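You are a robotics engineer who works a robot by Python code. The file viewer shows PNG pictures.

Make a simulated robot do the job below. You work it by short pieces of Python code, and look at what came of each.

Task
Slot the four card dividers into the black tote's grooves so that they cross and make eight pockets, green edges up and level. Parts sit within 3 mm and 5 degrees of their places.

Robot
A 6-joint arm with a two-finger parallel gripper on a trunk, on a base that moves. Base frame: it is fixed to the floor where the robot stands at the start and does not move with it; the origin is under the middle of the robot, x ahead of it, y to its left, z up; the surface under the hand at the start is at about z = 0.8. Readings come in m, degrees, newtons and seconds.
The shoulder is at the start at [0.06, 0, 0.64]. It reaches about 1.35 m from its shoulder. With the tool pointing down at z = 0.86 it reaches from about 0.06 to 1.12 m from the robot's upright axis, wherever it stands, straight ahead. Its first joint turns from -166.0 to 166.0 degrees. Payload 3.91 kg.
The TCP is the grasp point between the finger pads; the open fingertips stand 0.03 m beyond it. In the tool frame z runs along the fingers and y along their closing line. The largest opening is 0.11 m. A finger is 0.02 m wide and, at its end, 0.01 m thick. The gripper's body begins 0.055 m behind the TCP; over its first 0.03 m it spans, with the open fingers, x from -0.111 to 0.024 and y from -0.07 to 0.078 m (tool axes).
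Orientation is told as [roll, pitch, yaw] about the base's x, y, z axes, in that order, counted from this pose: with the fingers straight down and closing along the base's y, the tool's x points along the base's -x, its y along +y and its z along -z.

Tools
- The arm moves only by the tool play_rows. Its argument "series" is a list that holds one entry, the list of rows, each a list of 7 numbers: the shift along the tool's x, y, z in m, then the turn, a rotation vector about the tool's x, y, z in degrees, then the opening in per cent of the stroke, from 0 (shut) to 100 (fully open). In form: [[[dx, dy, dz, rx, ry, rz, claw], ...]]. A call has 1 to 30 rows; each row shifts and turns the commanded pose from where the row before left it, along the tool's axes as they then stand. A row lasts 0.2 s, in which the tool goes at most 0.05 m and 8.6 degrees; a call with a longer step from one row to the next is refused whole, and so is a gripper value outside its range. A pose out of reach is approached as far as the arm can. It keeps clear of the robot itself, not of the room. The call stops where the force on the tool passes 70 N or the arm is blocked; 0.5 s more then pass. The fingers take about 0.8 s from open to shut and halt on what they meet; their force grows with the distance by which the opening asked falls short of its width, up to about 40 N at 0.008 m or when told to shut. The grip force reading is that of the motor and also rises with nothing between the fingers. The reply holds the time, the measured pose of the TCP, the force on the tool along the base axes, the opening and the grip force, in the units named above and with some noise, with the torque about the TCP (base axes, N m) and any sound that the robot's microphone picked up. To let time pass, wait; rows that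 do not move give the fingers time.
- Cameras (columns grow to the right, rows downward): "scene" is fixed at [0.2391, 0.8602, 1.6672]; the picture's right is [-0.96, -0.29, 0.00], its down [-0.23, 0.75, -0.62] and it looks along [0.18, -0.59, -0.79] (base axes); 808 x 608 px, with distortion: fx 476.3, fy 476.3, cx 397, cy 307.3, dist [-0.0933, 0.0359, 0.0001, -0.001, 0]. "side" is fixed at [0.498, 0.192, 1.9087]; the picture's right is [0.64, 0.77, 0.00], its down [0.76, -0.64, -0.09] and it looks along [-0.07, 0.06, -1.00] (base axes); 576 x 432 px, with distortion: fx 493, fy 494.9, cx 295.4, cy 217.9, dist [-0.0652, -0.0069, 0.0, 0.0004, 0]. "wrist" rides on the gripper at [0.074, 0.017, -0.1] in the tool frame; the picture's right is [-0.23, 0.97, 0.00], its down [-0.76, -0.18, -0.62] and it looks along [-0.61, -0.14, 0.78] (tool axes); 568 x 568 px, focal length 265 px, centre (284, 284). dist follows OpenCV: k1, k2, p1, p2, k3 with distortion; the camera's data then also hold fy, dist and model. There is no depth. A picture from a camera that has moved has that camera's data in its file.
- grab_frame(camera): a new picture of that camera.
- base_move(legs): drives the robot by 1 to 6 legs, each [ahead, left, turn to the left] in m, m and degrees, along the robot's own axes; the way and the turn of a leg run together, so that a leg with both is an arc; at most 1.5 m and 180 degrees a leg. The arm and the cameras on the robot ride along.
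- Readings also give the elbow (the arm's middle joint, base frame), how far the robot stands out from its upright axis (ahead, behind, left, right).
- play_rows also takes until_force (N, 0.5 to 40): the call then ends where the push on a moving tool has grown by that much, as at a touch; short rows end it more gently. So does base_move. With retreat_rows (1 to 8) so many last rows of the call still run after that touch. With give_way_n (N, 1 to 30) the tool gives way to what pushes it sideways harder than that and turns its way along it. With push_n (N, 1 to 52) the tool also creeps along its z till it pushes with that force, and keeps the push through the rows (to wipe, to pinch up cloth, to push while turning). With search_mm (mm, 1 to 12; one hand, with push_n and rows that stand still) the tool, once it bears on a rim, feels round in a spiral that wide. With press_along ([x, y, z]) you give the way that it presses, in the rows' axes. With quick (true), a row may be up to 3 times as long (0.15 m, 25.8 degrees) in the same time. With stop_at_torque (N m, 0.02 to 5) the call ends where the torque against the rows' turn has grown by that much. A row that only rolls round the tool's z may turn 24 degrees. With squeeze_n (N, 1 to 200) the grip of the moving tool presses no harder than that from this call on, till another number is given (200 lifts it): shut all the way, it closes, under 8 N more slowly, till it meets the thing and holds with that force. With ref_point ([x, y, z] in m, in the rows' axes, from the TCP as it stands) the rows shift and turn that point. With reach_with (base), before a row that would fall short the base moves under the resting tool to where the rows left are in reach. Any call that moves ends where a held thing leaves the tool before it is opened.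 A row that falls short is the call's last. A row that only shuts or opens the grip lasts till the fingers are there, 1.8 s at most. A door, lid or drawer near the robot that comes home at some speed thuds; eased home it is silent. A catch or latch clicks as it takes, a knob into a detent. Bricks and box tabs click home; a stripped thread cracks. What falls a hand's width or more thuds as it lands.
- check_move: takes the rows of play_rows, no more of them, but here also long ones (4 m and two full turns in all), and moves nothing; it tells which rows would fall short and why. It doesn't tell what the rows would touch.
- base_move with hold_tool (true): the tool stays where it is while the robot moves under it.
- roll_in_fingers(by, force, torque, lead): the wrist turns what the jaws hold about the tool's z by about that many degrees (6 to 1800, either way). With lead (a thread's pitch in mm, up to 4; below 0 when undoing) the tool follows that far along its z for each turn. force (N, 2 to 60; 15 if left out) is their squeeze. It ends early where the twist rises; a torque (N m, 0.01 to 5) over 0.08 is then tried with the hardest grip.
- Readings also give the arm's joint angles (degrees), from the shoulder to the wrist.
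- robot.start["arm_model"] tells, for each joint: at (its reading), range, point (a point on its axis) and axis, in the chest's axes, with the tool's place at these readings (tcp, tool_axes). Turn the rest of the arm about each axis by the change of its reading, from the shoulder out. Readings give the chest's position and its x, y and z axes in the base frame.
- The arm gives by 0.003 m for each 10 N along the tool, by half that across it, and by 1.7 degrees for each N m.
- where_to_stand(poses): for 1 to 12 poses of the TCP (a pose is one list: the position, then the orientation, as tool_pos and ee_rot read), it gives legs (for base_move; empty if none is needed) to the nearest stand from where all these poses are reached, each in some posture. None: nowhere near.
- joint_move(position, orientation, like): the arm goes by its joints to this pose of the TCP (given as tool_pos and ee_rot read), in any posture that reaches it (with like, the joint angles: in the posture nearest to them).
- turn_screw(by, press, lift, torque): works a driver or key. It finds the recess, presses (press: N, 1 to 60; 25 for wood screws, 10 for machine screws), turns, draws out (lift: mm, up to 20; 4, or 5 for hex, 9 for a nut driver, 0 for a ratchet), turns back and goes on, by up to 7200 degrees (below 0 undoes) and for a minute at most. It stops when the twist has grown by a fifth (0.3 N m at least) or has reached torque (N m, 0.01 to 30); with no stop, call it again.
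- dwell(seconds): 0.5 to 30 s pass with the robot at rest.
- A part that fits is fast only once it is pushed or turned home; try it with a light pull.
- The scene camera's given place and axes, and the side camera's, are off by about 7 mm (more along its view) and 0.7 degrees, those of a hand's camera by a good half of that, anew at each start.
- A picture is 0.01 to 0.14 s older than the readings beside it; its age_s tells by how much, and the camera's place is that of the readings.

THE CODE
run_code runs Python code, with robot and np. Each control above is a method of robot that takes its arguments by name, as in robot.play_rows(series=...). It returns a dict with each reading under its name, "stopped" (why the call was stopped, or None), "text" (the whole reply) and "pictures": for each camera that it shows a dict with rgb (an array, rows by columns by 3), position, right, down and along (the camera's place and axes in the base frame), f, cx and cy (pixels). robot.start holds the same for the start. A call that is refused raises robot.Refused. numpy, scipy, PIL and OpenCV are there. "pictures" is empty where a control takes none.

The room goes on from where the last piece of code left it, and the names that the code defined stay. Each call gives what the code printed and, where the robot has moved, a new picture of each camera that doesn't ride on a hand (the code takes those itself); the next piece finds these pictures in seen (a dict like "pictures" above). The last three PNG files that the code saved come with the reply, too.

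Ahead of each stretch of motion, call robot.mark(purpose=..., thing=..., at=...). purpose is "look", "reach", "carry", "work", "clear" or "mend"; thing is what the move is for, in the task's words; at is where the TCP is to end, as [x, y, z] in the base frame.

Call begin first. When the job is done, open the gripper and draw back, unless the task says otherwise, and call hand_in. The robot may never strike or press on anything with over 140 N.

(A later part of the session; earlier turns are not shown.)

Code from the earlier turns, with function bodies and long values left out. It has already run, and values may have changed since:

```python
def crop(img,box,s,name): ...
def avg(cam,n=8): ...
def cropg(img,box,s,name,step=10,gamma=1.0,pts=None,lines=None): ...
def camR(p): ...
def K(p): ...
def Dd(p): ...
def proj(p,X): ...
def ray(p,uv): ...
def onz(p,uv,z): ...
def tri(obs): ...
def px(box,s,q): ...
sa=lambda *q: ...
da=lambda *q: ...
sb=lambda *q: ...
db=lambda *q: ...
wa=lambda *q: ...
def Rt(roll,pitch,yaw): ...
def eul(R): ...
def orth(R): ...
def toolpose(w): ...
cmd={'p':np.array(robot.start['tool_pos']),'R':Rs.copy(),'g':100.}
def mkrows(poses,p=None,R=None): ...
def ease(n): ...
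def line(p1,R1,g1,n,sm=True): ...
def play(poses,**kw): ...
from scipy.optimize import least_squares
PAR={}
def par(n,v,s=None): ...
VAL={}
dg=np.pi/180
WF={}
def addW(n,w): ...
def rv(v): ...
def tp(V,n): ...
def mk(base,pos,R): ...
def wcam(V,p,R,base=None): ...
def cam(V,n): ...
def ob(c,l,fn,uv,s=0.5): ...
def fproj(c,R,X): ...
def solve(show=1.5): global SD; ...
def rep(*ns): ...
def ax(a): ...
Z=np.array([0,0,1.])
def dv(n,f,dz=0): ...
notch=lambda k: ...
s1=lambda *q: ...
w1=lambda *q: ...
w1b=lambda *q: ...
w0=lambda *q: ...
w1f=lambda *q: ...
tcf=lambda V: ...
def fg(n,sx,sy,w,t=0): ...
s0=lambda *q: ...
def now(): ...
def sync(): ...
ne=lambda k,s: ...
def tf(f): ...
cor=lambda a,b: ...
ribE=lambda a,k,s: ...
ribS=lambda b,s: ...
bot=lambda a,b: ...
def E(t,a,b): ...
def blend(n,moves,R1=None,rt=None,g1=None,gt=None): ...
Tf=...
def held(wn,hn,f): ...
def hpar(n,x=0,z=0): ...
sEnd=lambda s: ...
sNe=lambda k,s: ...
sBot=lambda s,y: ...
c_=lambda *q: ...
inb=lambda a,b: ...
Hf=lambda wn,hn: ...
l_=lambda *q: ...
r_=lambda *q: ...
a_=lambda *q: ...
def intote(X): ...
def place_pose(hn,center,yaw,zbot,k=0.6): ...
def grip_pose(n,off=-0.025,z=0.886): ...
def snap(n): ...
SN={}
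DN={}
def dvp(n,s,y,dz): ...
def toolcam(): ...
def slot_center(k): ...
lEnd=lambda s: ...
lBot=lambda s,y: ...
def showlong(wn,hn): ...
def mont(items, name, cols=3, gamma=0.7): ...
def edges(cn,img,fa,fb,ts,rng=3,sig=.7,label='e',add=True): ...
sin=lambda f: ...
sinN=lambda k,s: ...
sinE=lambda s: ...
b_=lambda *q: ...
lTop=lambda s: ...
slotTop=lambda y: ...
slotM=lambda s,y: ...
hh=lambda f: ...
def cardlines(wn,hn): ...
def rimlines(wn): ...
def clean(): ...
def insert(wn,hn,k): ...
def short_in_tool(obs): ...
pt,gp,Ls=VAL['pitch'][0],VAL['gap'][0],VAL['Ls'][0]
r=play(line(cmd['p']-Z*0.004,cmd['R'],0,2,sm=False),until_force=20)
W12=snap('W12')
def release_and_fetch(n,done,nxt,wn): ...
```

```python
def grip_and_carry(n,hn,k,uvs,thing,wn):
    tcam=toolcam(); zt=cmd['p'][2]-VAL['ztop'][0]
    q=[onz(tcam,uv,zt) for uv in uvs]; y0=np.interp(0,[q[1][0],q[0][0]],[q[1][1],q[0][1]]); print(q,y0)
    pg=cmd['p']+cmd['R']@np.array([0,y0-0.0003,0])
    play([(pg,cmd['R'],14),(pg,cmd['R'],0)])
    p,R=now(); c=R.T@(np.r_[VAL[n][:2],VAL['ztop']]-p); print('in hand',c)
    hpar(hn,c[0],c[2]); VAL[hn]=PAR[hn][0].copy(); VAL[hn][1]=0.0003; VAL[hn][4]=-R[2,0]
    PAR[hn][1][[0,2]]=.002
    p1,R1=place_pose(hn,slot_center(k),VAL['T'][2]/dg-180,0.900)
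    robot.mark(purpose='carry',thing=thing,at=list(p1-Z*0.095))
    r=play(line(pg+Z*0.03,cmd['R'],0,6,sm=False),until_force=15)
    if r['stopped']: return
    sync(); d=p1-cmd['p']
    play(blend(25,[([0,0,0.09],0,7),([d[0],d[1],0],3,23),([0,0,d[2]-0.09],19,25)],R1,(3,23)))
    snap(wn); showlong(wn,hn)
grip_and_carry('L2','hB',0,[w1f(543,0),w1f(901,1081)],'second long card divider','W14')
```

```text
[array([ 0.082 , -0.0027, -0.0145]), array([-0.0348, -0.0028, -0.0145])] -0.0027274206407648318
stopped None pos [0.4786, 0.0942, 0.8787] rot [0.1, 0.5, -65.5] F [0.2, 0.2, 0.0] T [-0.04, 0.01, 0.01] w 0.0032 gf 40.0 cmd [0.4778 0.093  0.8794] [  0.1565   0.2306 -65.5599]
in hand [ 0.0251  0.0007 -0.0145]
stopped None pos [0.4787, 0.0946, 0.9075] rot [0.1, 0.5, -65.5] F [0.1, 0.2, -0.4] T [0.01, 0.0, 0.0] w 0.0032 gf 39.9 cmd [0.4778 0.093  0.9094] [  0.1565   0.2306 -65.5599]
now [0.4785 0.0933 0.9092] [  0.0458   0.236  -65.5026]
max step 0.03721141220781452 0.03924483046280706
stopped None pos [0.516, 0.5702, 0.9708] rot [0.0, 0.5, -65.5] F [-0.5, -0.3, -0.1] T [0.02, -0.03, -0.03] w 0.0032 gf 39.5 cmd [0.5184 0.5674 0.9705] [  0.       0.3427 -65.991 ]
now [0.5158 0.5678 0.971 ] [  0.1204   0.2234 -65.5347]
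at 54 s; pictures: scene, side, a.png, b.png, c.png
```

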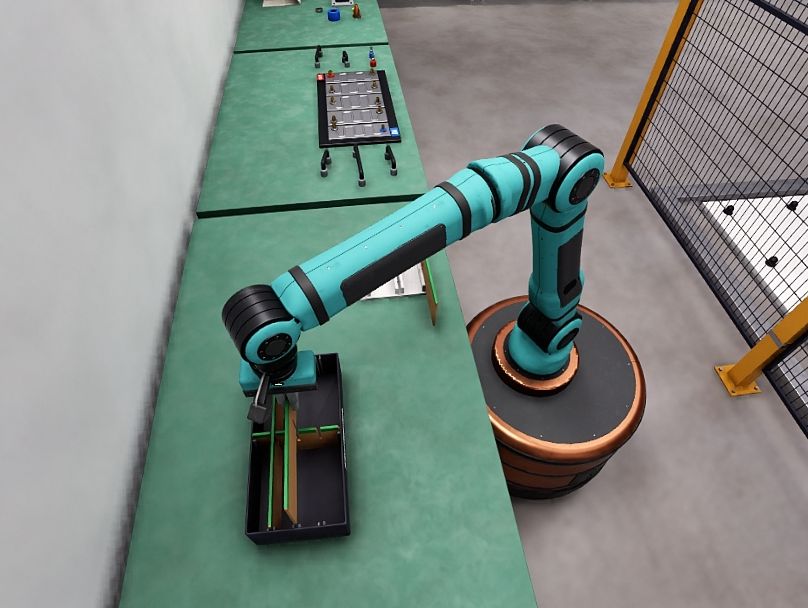

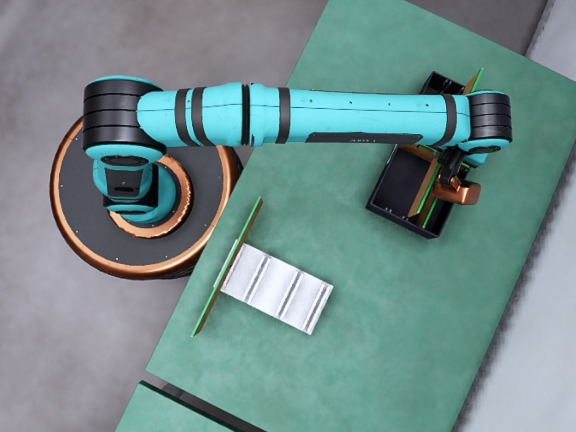

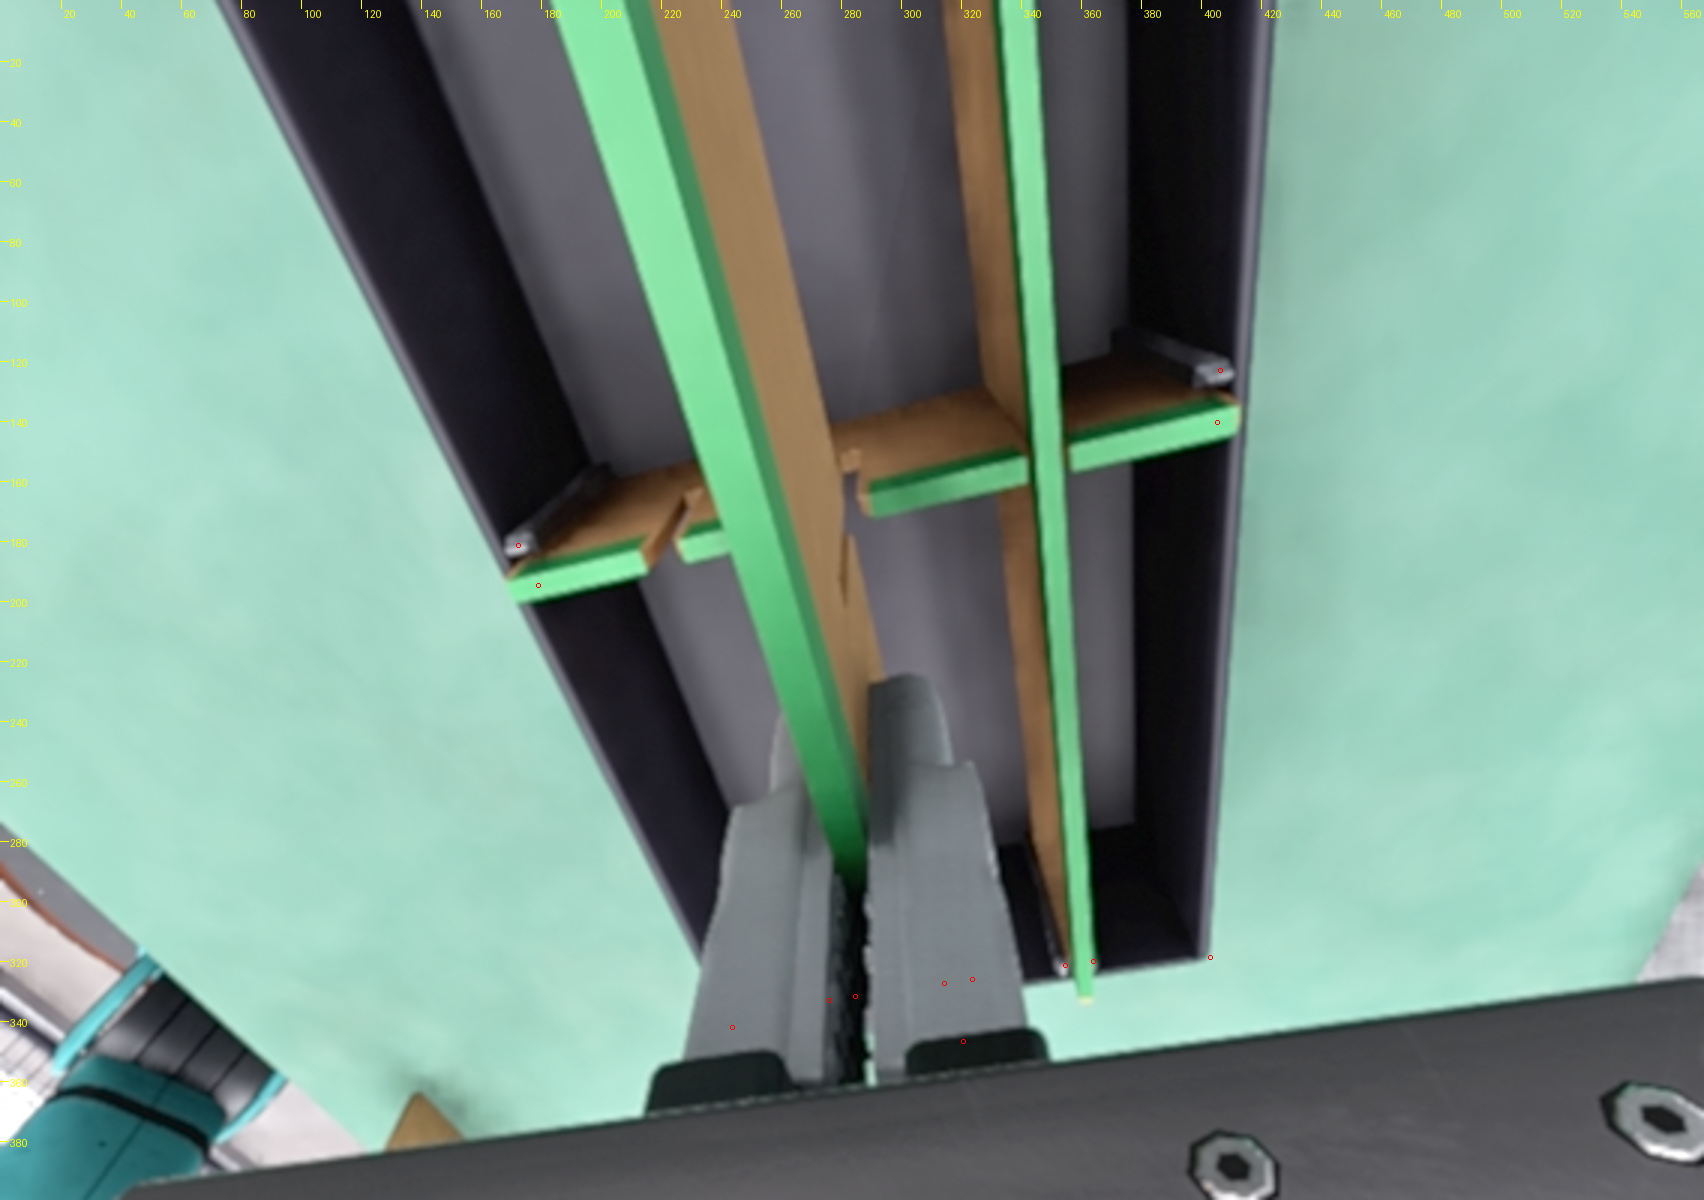

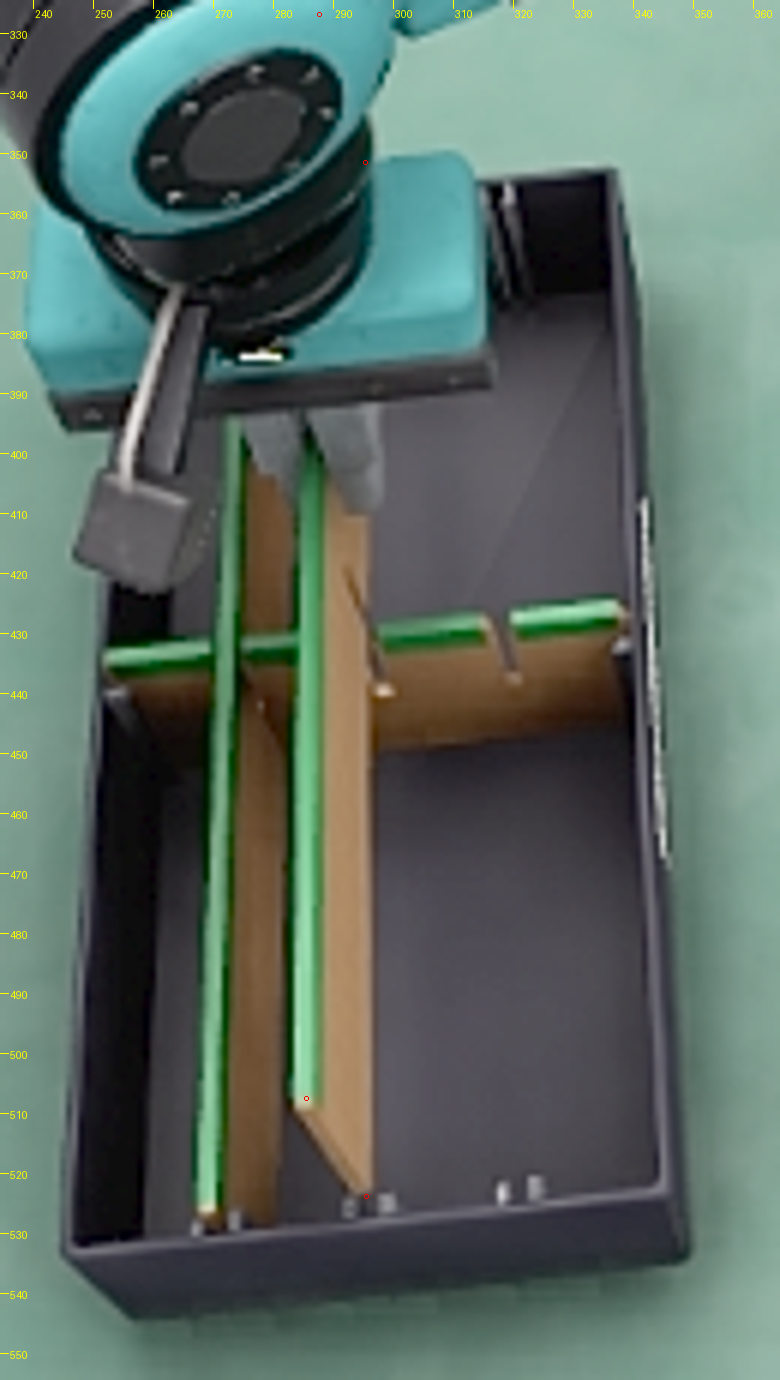

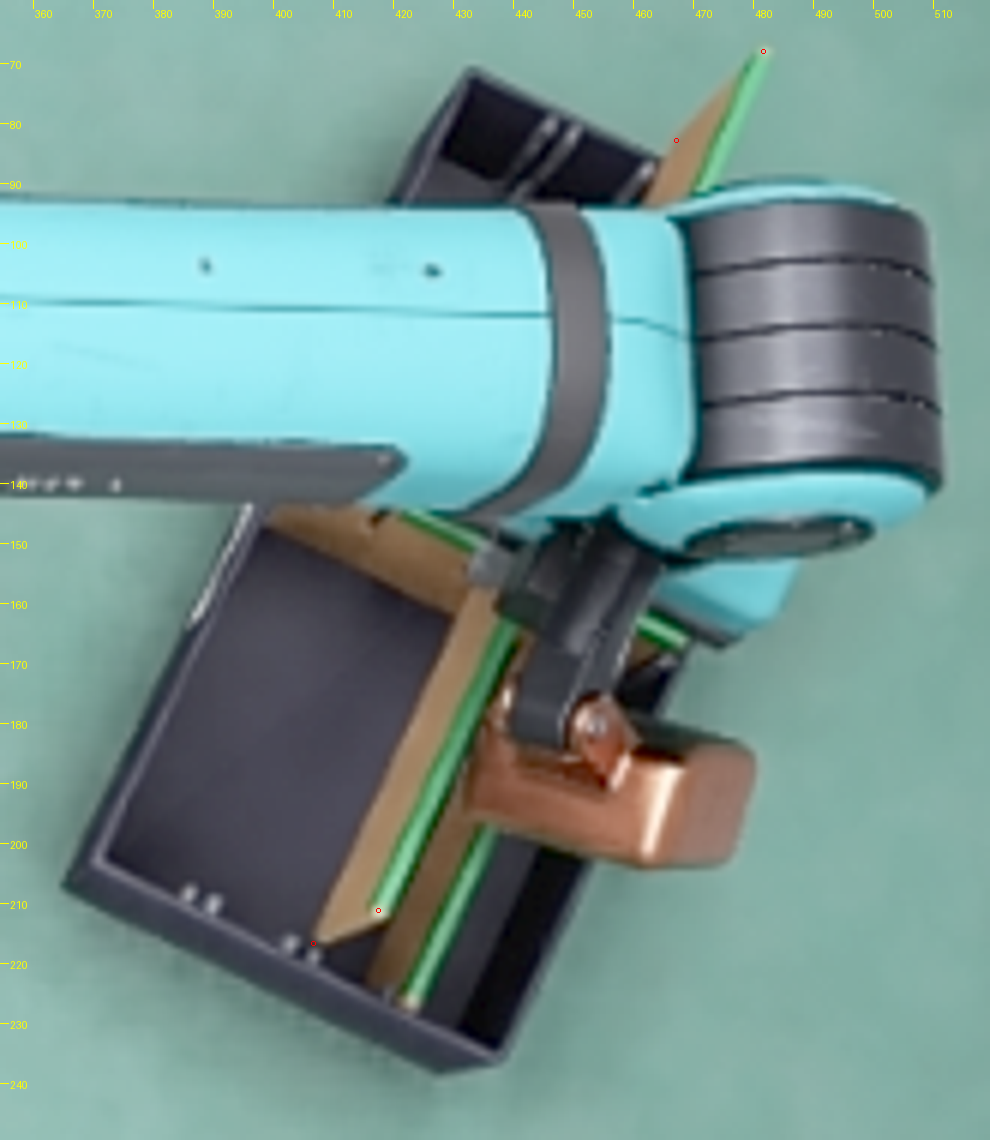

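```python
def hovermont(wn,hn,wbox):
    w=WF[wn]['rgb'];s_=SN[wn]['rgb'];d_=DN[wn]['rgb']
    P_=lambda c,f:proj(cam(VAL,c),held(wn,hn,f)(VAL))[0]
    mid=lambda s:lambda V:(s*.16,0,.045)
    m=mont([(s_,P_('scene',mid(1)),20),(s_,P_('scene',slotTop(0)),20),(d_,P_('side',mid(1)),20),(d_,P_('side',mid(-1)),20),(w,(284,178),25),(w,proj(cam(VAL,wn),cor(-1,-1)(VAL))[0],20)],'a.png')
    cropg(w,wbox,6,'b.png',gamma=.7); return m
mB=hovermont('W14','hB',(160,100,425,215))
```

```text
at 54 s; pictures: a.png, b.png
```

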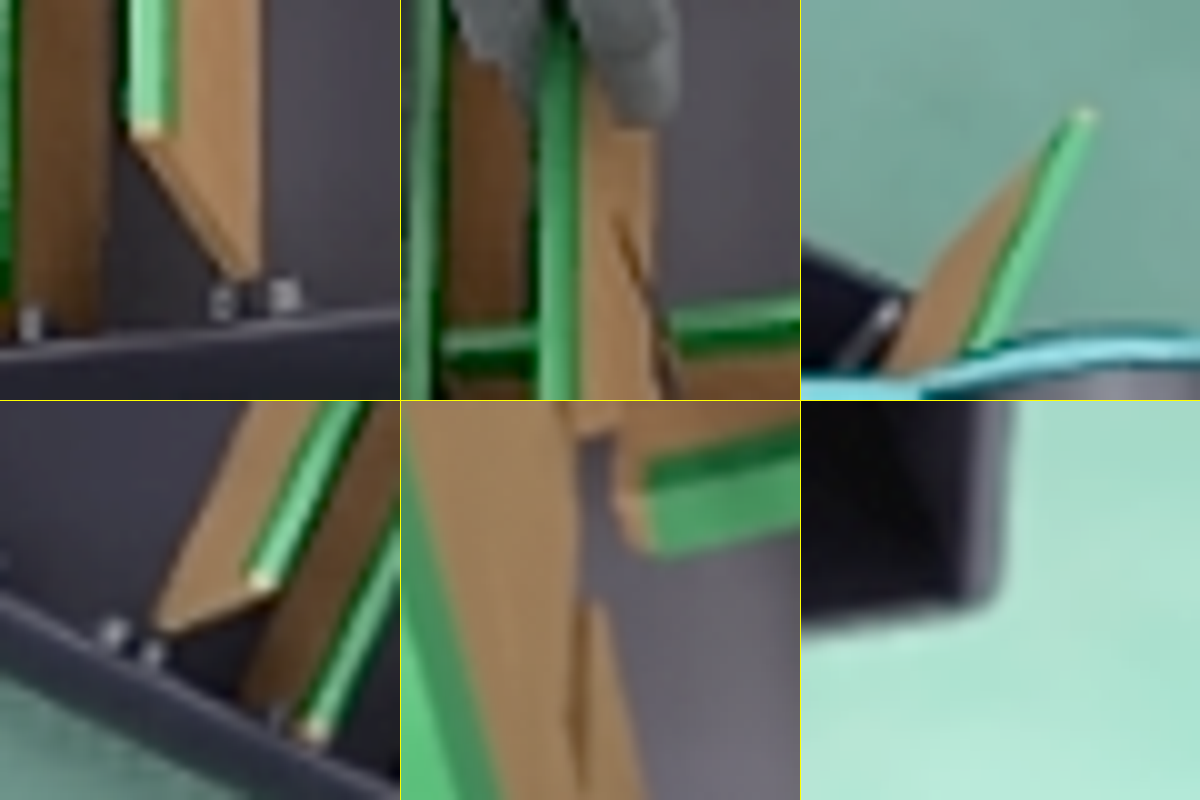

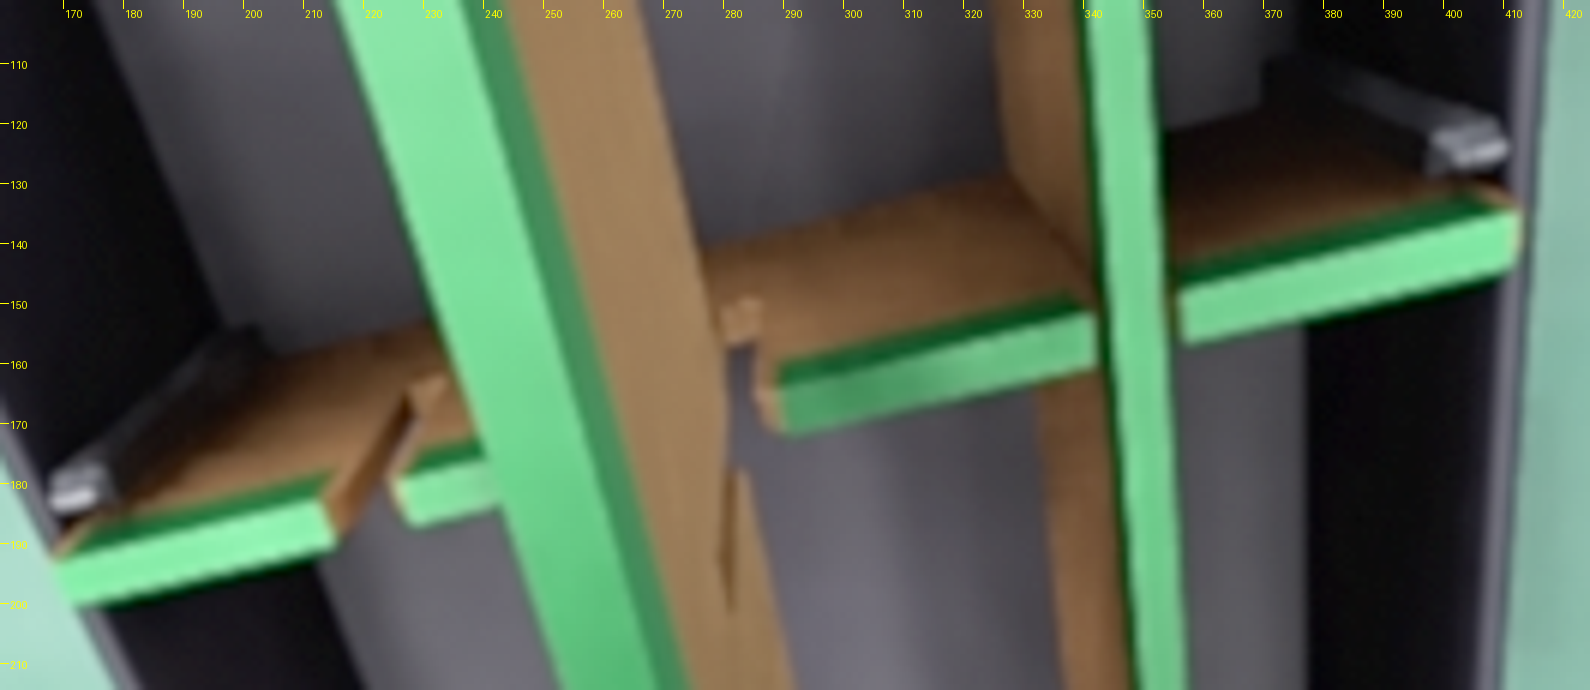

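```python
def sinf(n):
    par(n,[0,0,0],[.0006,.0015,.3*dg])
    s=lambda f:tf(lambda V:(V[n][0]+V[n][2]*f(V),V[n][1]+f(V),V['Sin'][3]))
    return (lambda k,e:s(lambda V:k*V['pitch'][0]+e*V['gap'][0]/2)),(lambda e:s(lambda V:e*V['Ls'][0]/2))
N2,E2=sinf('Sin2'); b_=lambda *q:px((160,100),6,q)
for f,uv in [(E2(1),b_(64,586)),(N2(1,1),b_(329,522)),(N2(1,-1),b_(405,504)),(N2(0,-1),b_(781,412)),(N2(-1,1),b_(1095,338)),(N2(-1,-1),b_(1181,318)),(E2(-1),b_(1514,239)),(ribS(1,1),b_(73,497)),(ribS(-1,1),b_(1477,152))]: ob('W14','sin',f,uv,.6)
ob('W14','T1',cor(-1,-1),mB(1000,608),.7)
hh=lambda f:held('W14','hB',f)
ob('scene','B',hh(lTop(1)),mB(146,130),.4);ob('scene','B',hh(lBot(1,0)),mB(247,281),.6);ob('scene','Bslot',hh(slotTop(-1)),mB(613,211),.7)
ob('side','B',hh(lTop(1)),mB(1085,114),.4);ob('side','B',hh(lTop(-1)),mB(260,581),.4);ob('side','B',hh(lBot(-1,0)),mB(160,634),.7)
ob('W14','Bslot',hh(slotM(-1,1)),mB(605,598),.8);ob('W14','Bslot',hh(slotM(1,1)),mB(584,515),1.5)
cardlines('W14','hB')
im=WF['W14']['f32']
edges('W14',im,cor(-1,1),cor(1,1),[.2,.3,.4,.6,.68],label='rim+');edges('W14',im,cor(-1,-1),cor(1,-1),[.05,.25,.4,.55,.62],label='rim-')
def seated(n,k):
    par(n,[0,0,0,.012,0],[.001,.001,.3*dg,.01,1*dg])  # du, dv, yaw, top above rim, tilt
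    return lambda s,y:tf(lambda V:(V[n][0]+s*V['Ll'][0]/2,k*V['pitch'][0]+V[n][1]+V[n][2]*s*.16+y*(V['th'][0]/2+.0001),V[n][3]+V[n][4]*s*.16))
A=seated('Ain',-1); VAL['Ain']=PAR['Ain'][0].copy()
for y in (1,-1): edges('W14',im,A(-1,y),A(1,y),[.1,.25,.4,.55,.62],rng=2,label='Atop')
ob('W14','Aend',A(-1.005,0),w1f(1086,1001),.8)
ob('scene','Aend',A(1.005,0),sb(207,1121),.5);ob('scene','Aend',A(-1,0),sb(245,98),.6);ob('side','Aend',A(1.005,0),db(770,209),.5);ob('side','Aend',A(-1.005,0),db(411,1002),.5)
clean(); solve(); rep('T','zrim','Sin','Sin2','Ain','hA','hB','eW14'); print(VAL['T'][2]/dg)
for f in (lBot(1,0),lBot(-1,0),lEnd(1),lEnd(-1)): print(intote(hh(f)(VAL)))
p,R=tp(VAL,'W14');print(p,eul(R))
p1,R1=place_pose('hB',slot_center(0),VAL['T'][2]/dg-180,0.897,k=0.8);print(p1,eul(R1))
```

```text
topL [np.float64(1.94), np.float64(1.72), np.float64(1.41), np.float64(0.75)]
topR [np.float64(1.4), np.float64(1.19), np.float64(1.05), np.float64(0.94)]
bot [np.float64(0.74), np.float64(0.49), np.float64(0.4), np.float64(0.44), np.float64(0.43)]
rim+ [np.float64(-0.72), np.float64(-0.79), np.float64(-1.09), np.float64(-1.15), np.float64(-1.19)]
rim- [np.float64(-0.34), np.float64(-0.08), np.float64(-0.09), np.float64(-0.26), np.float64(-0.18)]
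Atop [np.float64(-1.05), np.float64(-1.0), np.float64(-1.29), np.float64(-1.48), np.float64(-1.53)]
Atop [np.float64(0.01), np.float64(-0.43), np.float64(-0.55), np.float64(-0.61), np.float64(-0.86)]
  res side Sa [-0.26  0.8 ]
  res side tc [-1.53 -0.07]
  res W4 card0 [1.64 0.03]
  res side card [0.04 0.87]
  res W4 T2 [-1.56 -0.57]
cost 63.06755346035624 n 472
T [0.5084 0.5901 1.99  ] +- [0.0007 0.0007 0.0018]
zrim [0.8775] +- [0.0013]
Sin [-0.0002 -0.0002 -0.0007  0.0119] +- [0.0003 0.0003 0.0028 0.0006]
Sin2 [-0.0007  0.0002 -0.0004] +- [0.0003 0.0002 0.0026]
Ain [-0.0006  0.0003  0.0004  0.0131  0.0004] +- [0.0005 0.0003 0.0021 0.0011 0.0061]
hA [ 0.0247  0.0003 -0.0085  0.0019  0.0012 -0.0008] +- [0.0006 0.0003 0.0013 0.0027 0.0052 0.0027]
hB [ 0.0246  0.0002 -0.0151  0.0002 -0.0058 -0.0005] +- [0.0006 0.0003 0.0012 0.0026 0.0052 0.0026]
eW14 [ 0.0002  0.0006 -0.0003 -0.0007  0.0004  0.    ] +- [0.0006 0.0007 0.0006 0.0019 0.0018 0.0014]
114.01802783628408
[162.8968   3.1628  23.12  ]
[-160.0006    0.4898   23.8828]
[161.2767   3.2574 107.956 ]
[-157.9816    0.6145  108.7102]
[0.516  0.5684 0.9707] [  0.0843   0.198  -65.5339]
[0.5182 0.5677 0.9666] [  0.009    0.3333 -66.0086]
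at 54 s; pictures: none, as the robot has not moved
```

```python
def insert(wn,hn,k):
    cmd['p'],cmd['R']=tp(VAL,wn)
    p1,R1=place_pose(hn,slot_center(k)-ax(VAL['T'][2])[0]*0.0003,VAL['T'][2]/dg-180,0.898,k=0.8)
    zs=np.linspace(0,0.898-0.799,21)
    print('expected seat z',p1[2]-(0.898-0.8055))
    r=play([(p1-Z*z,R1,0) for z in zs],until_force=10); return r
r=insert('W14','hB',0)
W15=snap('W15'); showlong('W15','hB')
```

```text
expected seat z 0.8750693406703058
stopped stopped in row 21: the force on the tool changed by as much as was asked; the commanded pose now lies on the row's line, as far along as the tool got pos [0.5186, 0.568, 0.8749] rot [0.0, 0.5, -66.0] F [-1.1, -0.4, 5.9] T [-0.91, -0.33, -0.03] w 0.0032 gf 40.2 cmd [0.5184 0.5674 0.8686] [  0.009    0.3333 -66.0086]
now [0.5174 0.5671 0.876 ] [ -0.0666   0.3523 -65.9738]
at 59 s; pictures: scene, side, a.png, b.png, c.png
```

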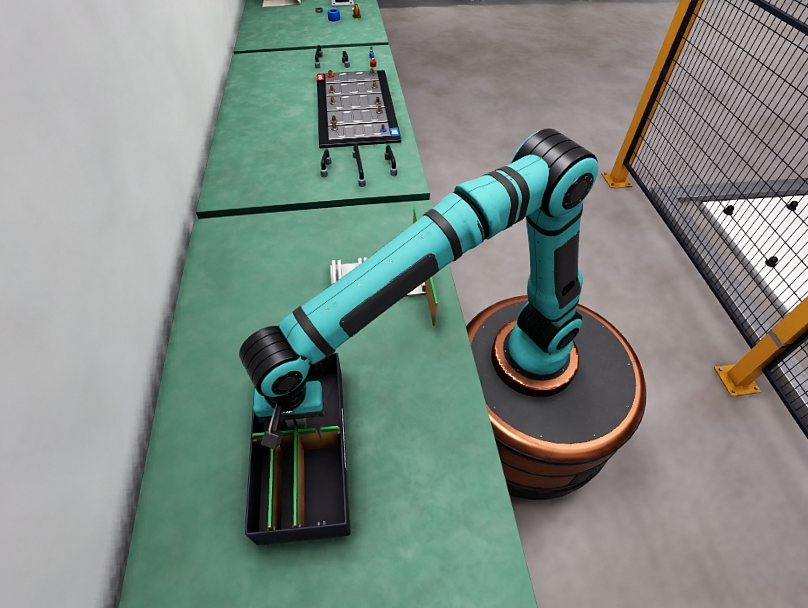

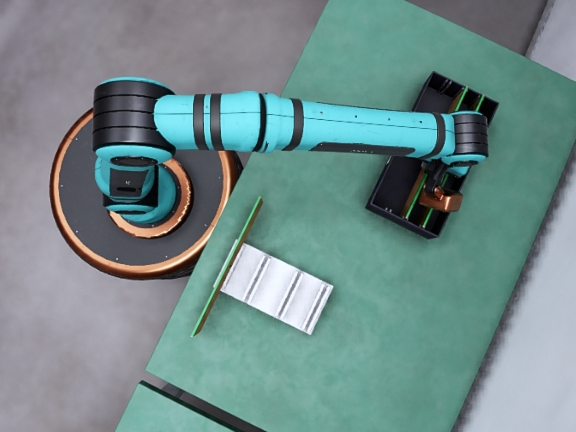

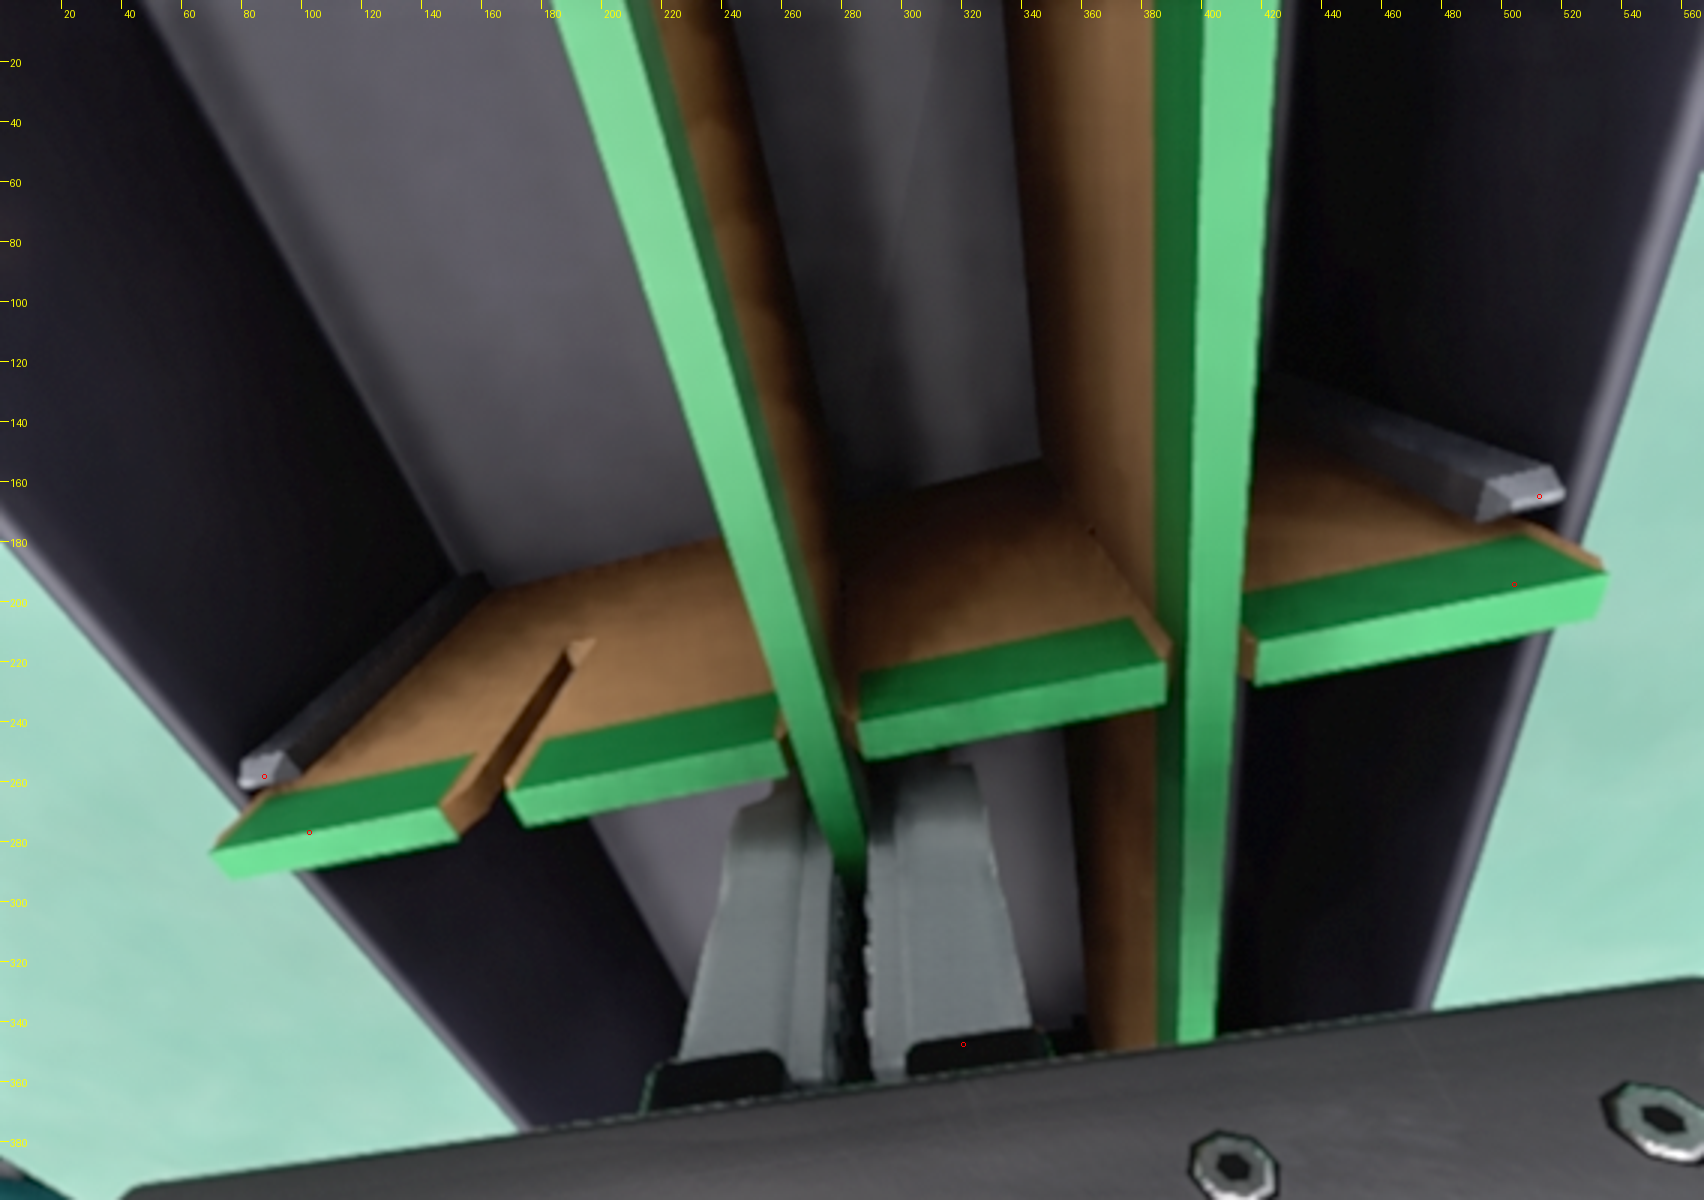

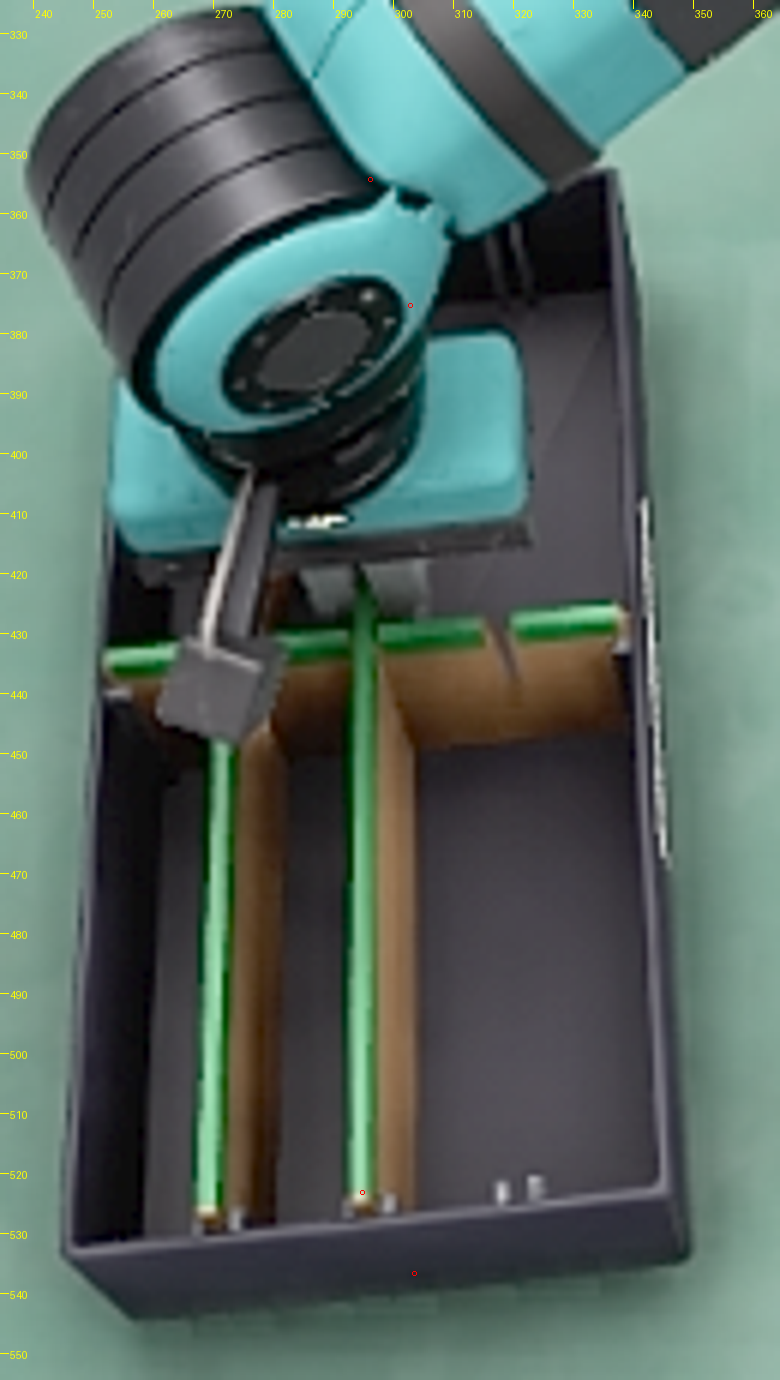

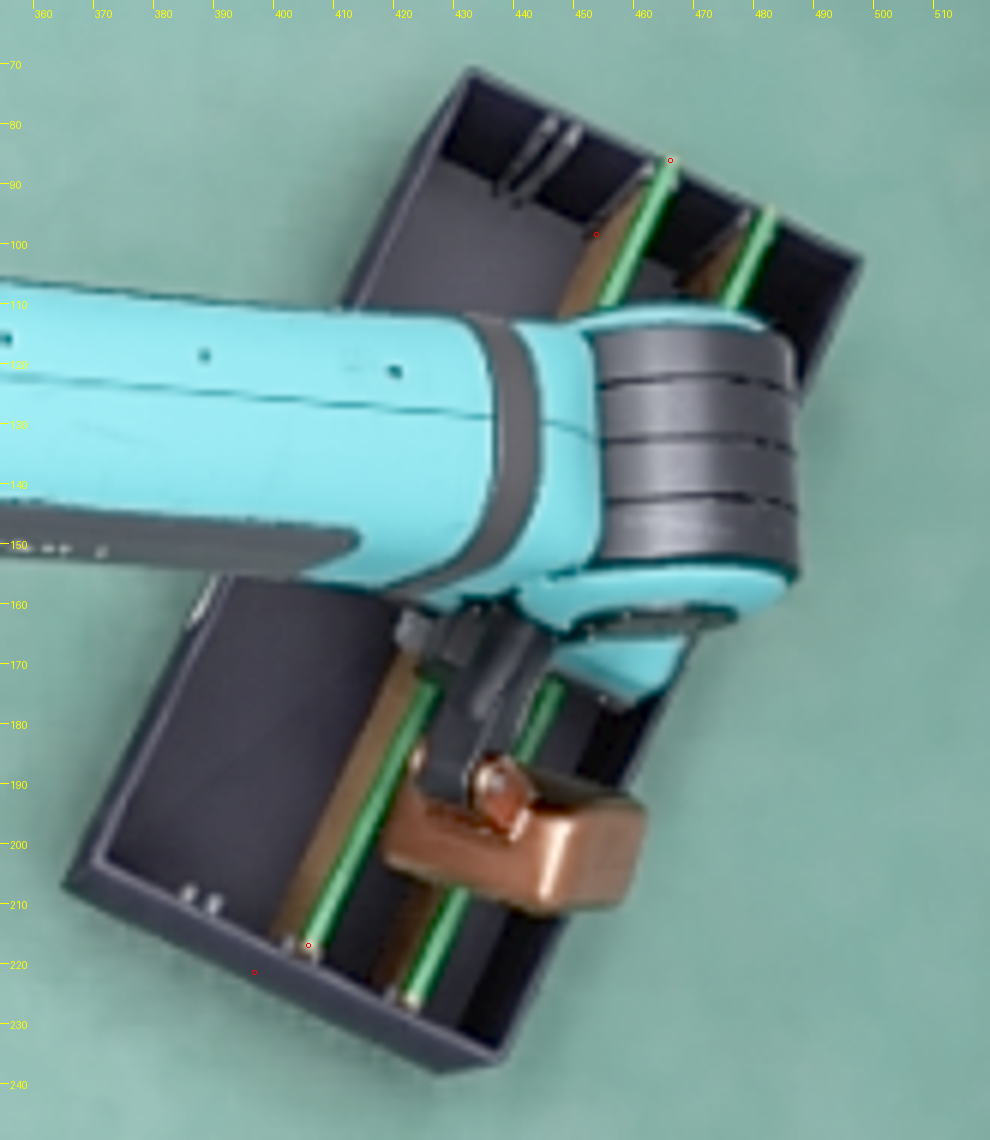

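```python
release_and_fetch('L1','second long card divider','third long card divider','W16')
```

```text
stopped None pos [0.5172, 0.5684, 0.8742] rot [0.0, 0.5, -66.0] F [-0.5, -0.2, 0.5] T [0.03, 0.0, -0.03] w 0.0184 gf 0.1 cmd [0.5174 0.5671 0.876 ] [ -0.0666   0.3523 -65.9738]
now [0.5165 0.5662 0.8747] [ -0.1507   0.4082 -66.008 ]
max step 0.0469082453324162 0.06548503335347687
stopped None pos [0.4211, 0.0695, 0.8836] rot [0.3, 0.0, -65.9] F [-0.4, -0.4, 0.9] T [-0.01, -0.01, 0.01] w 0.0212 gf 0.1 cmd [0.4195 0.0672 0.886 ] [ -0.       0.     -65.4467]
now [0.4202 0.0674 0.8852] [  0.3622  -0.273  -65.9283]
at 66 s; pictures: scene, side, a.png, b.png, c.png
```

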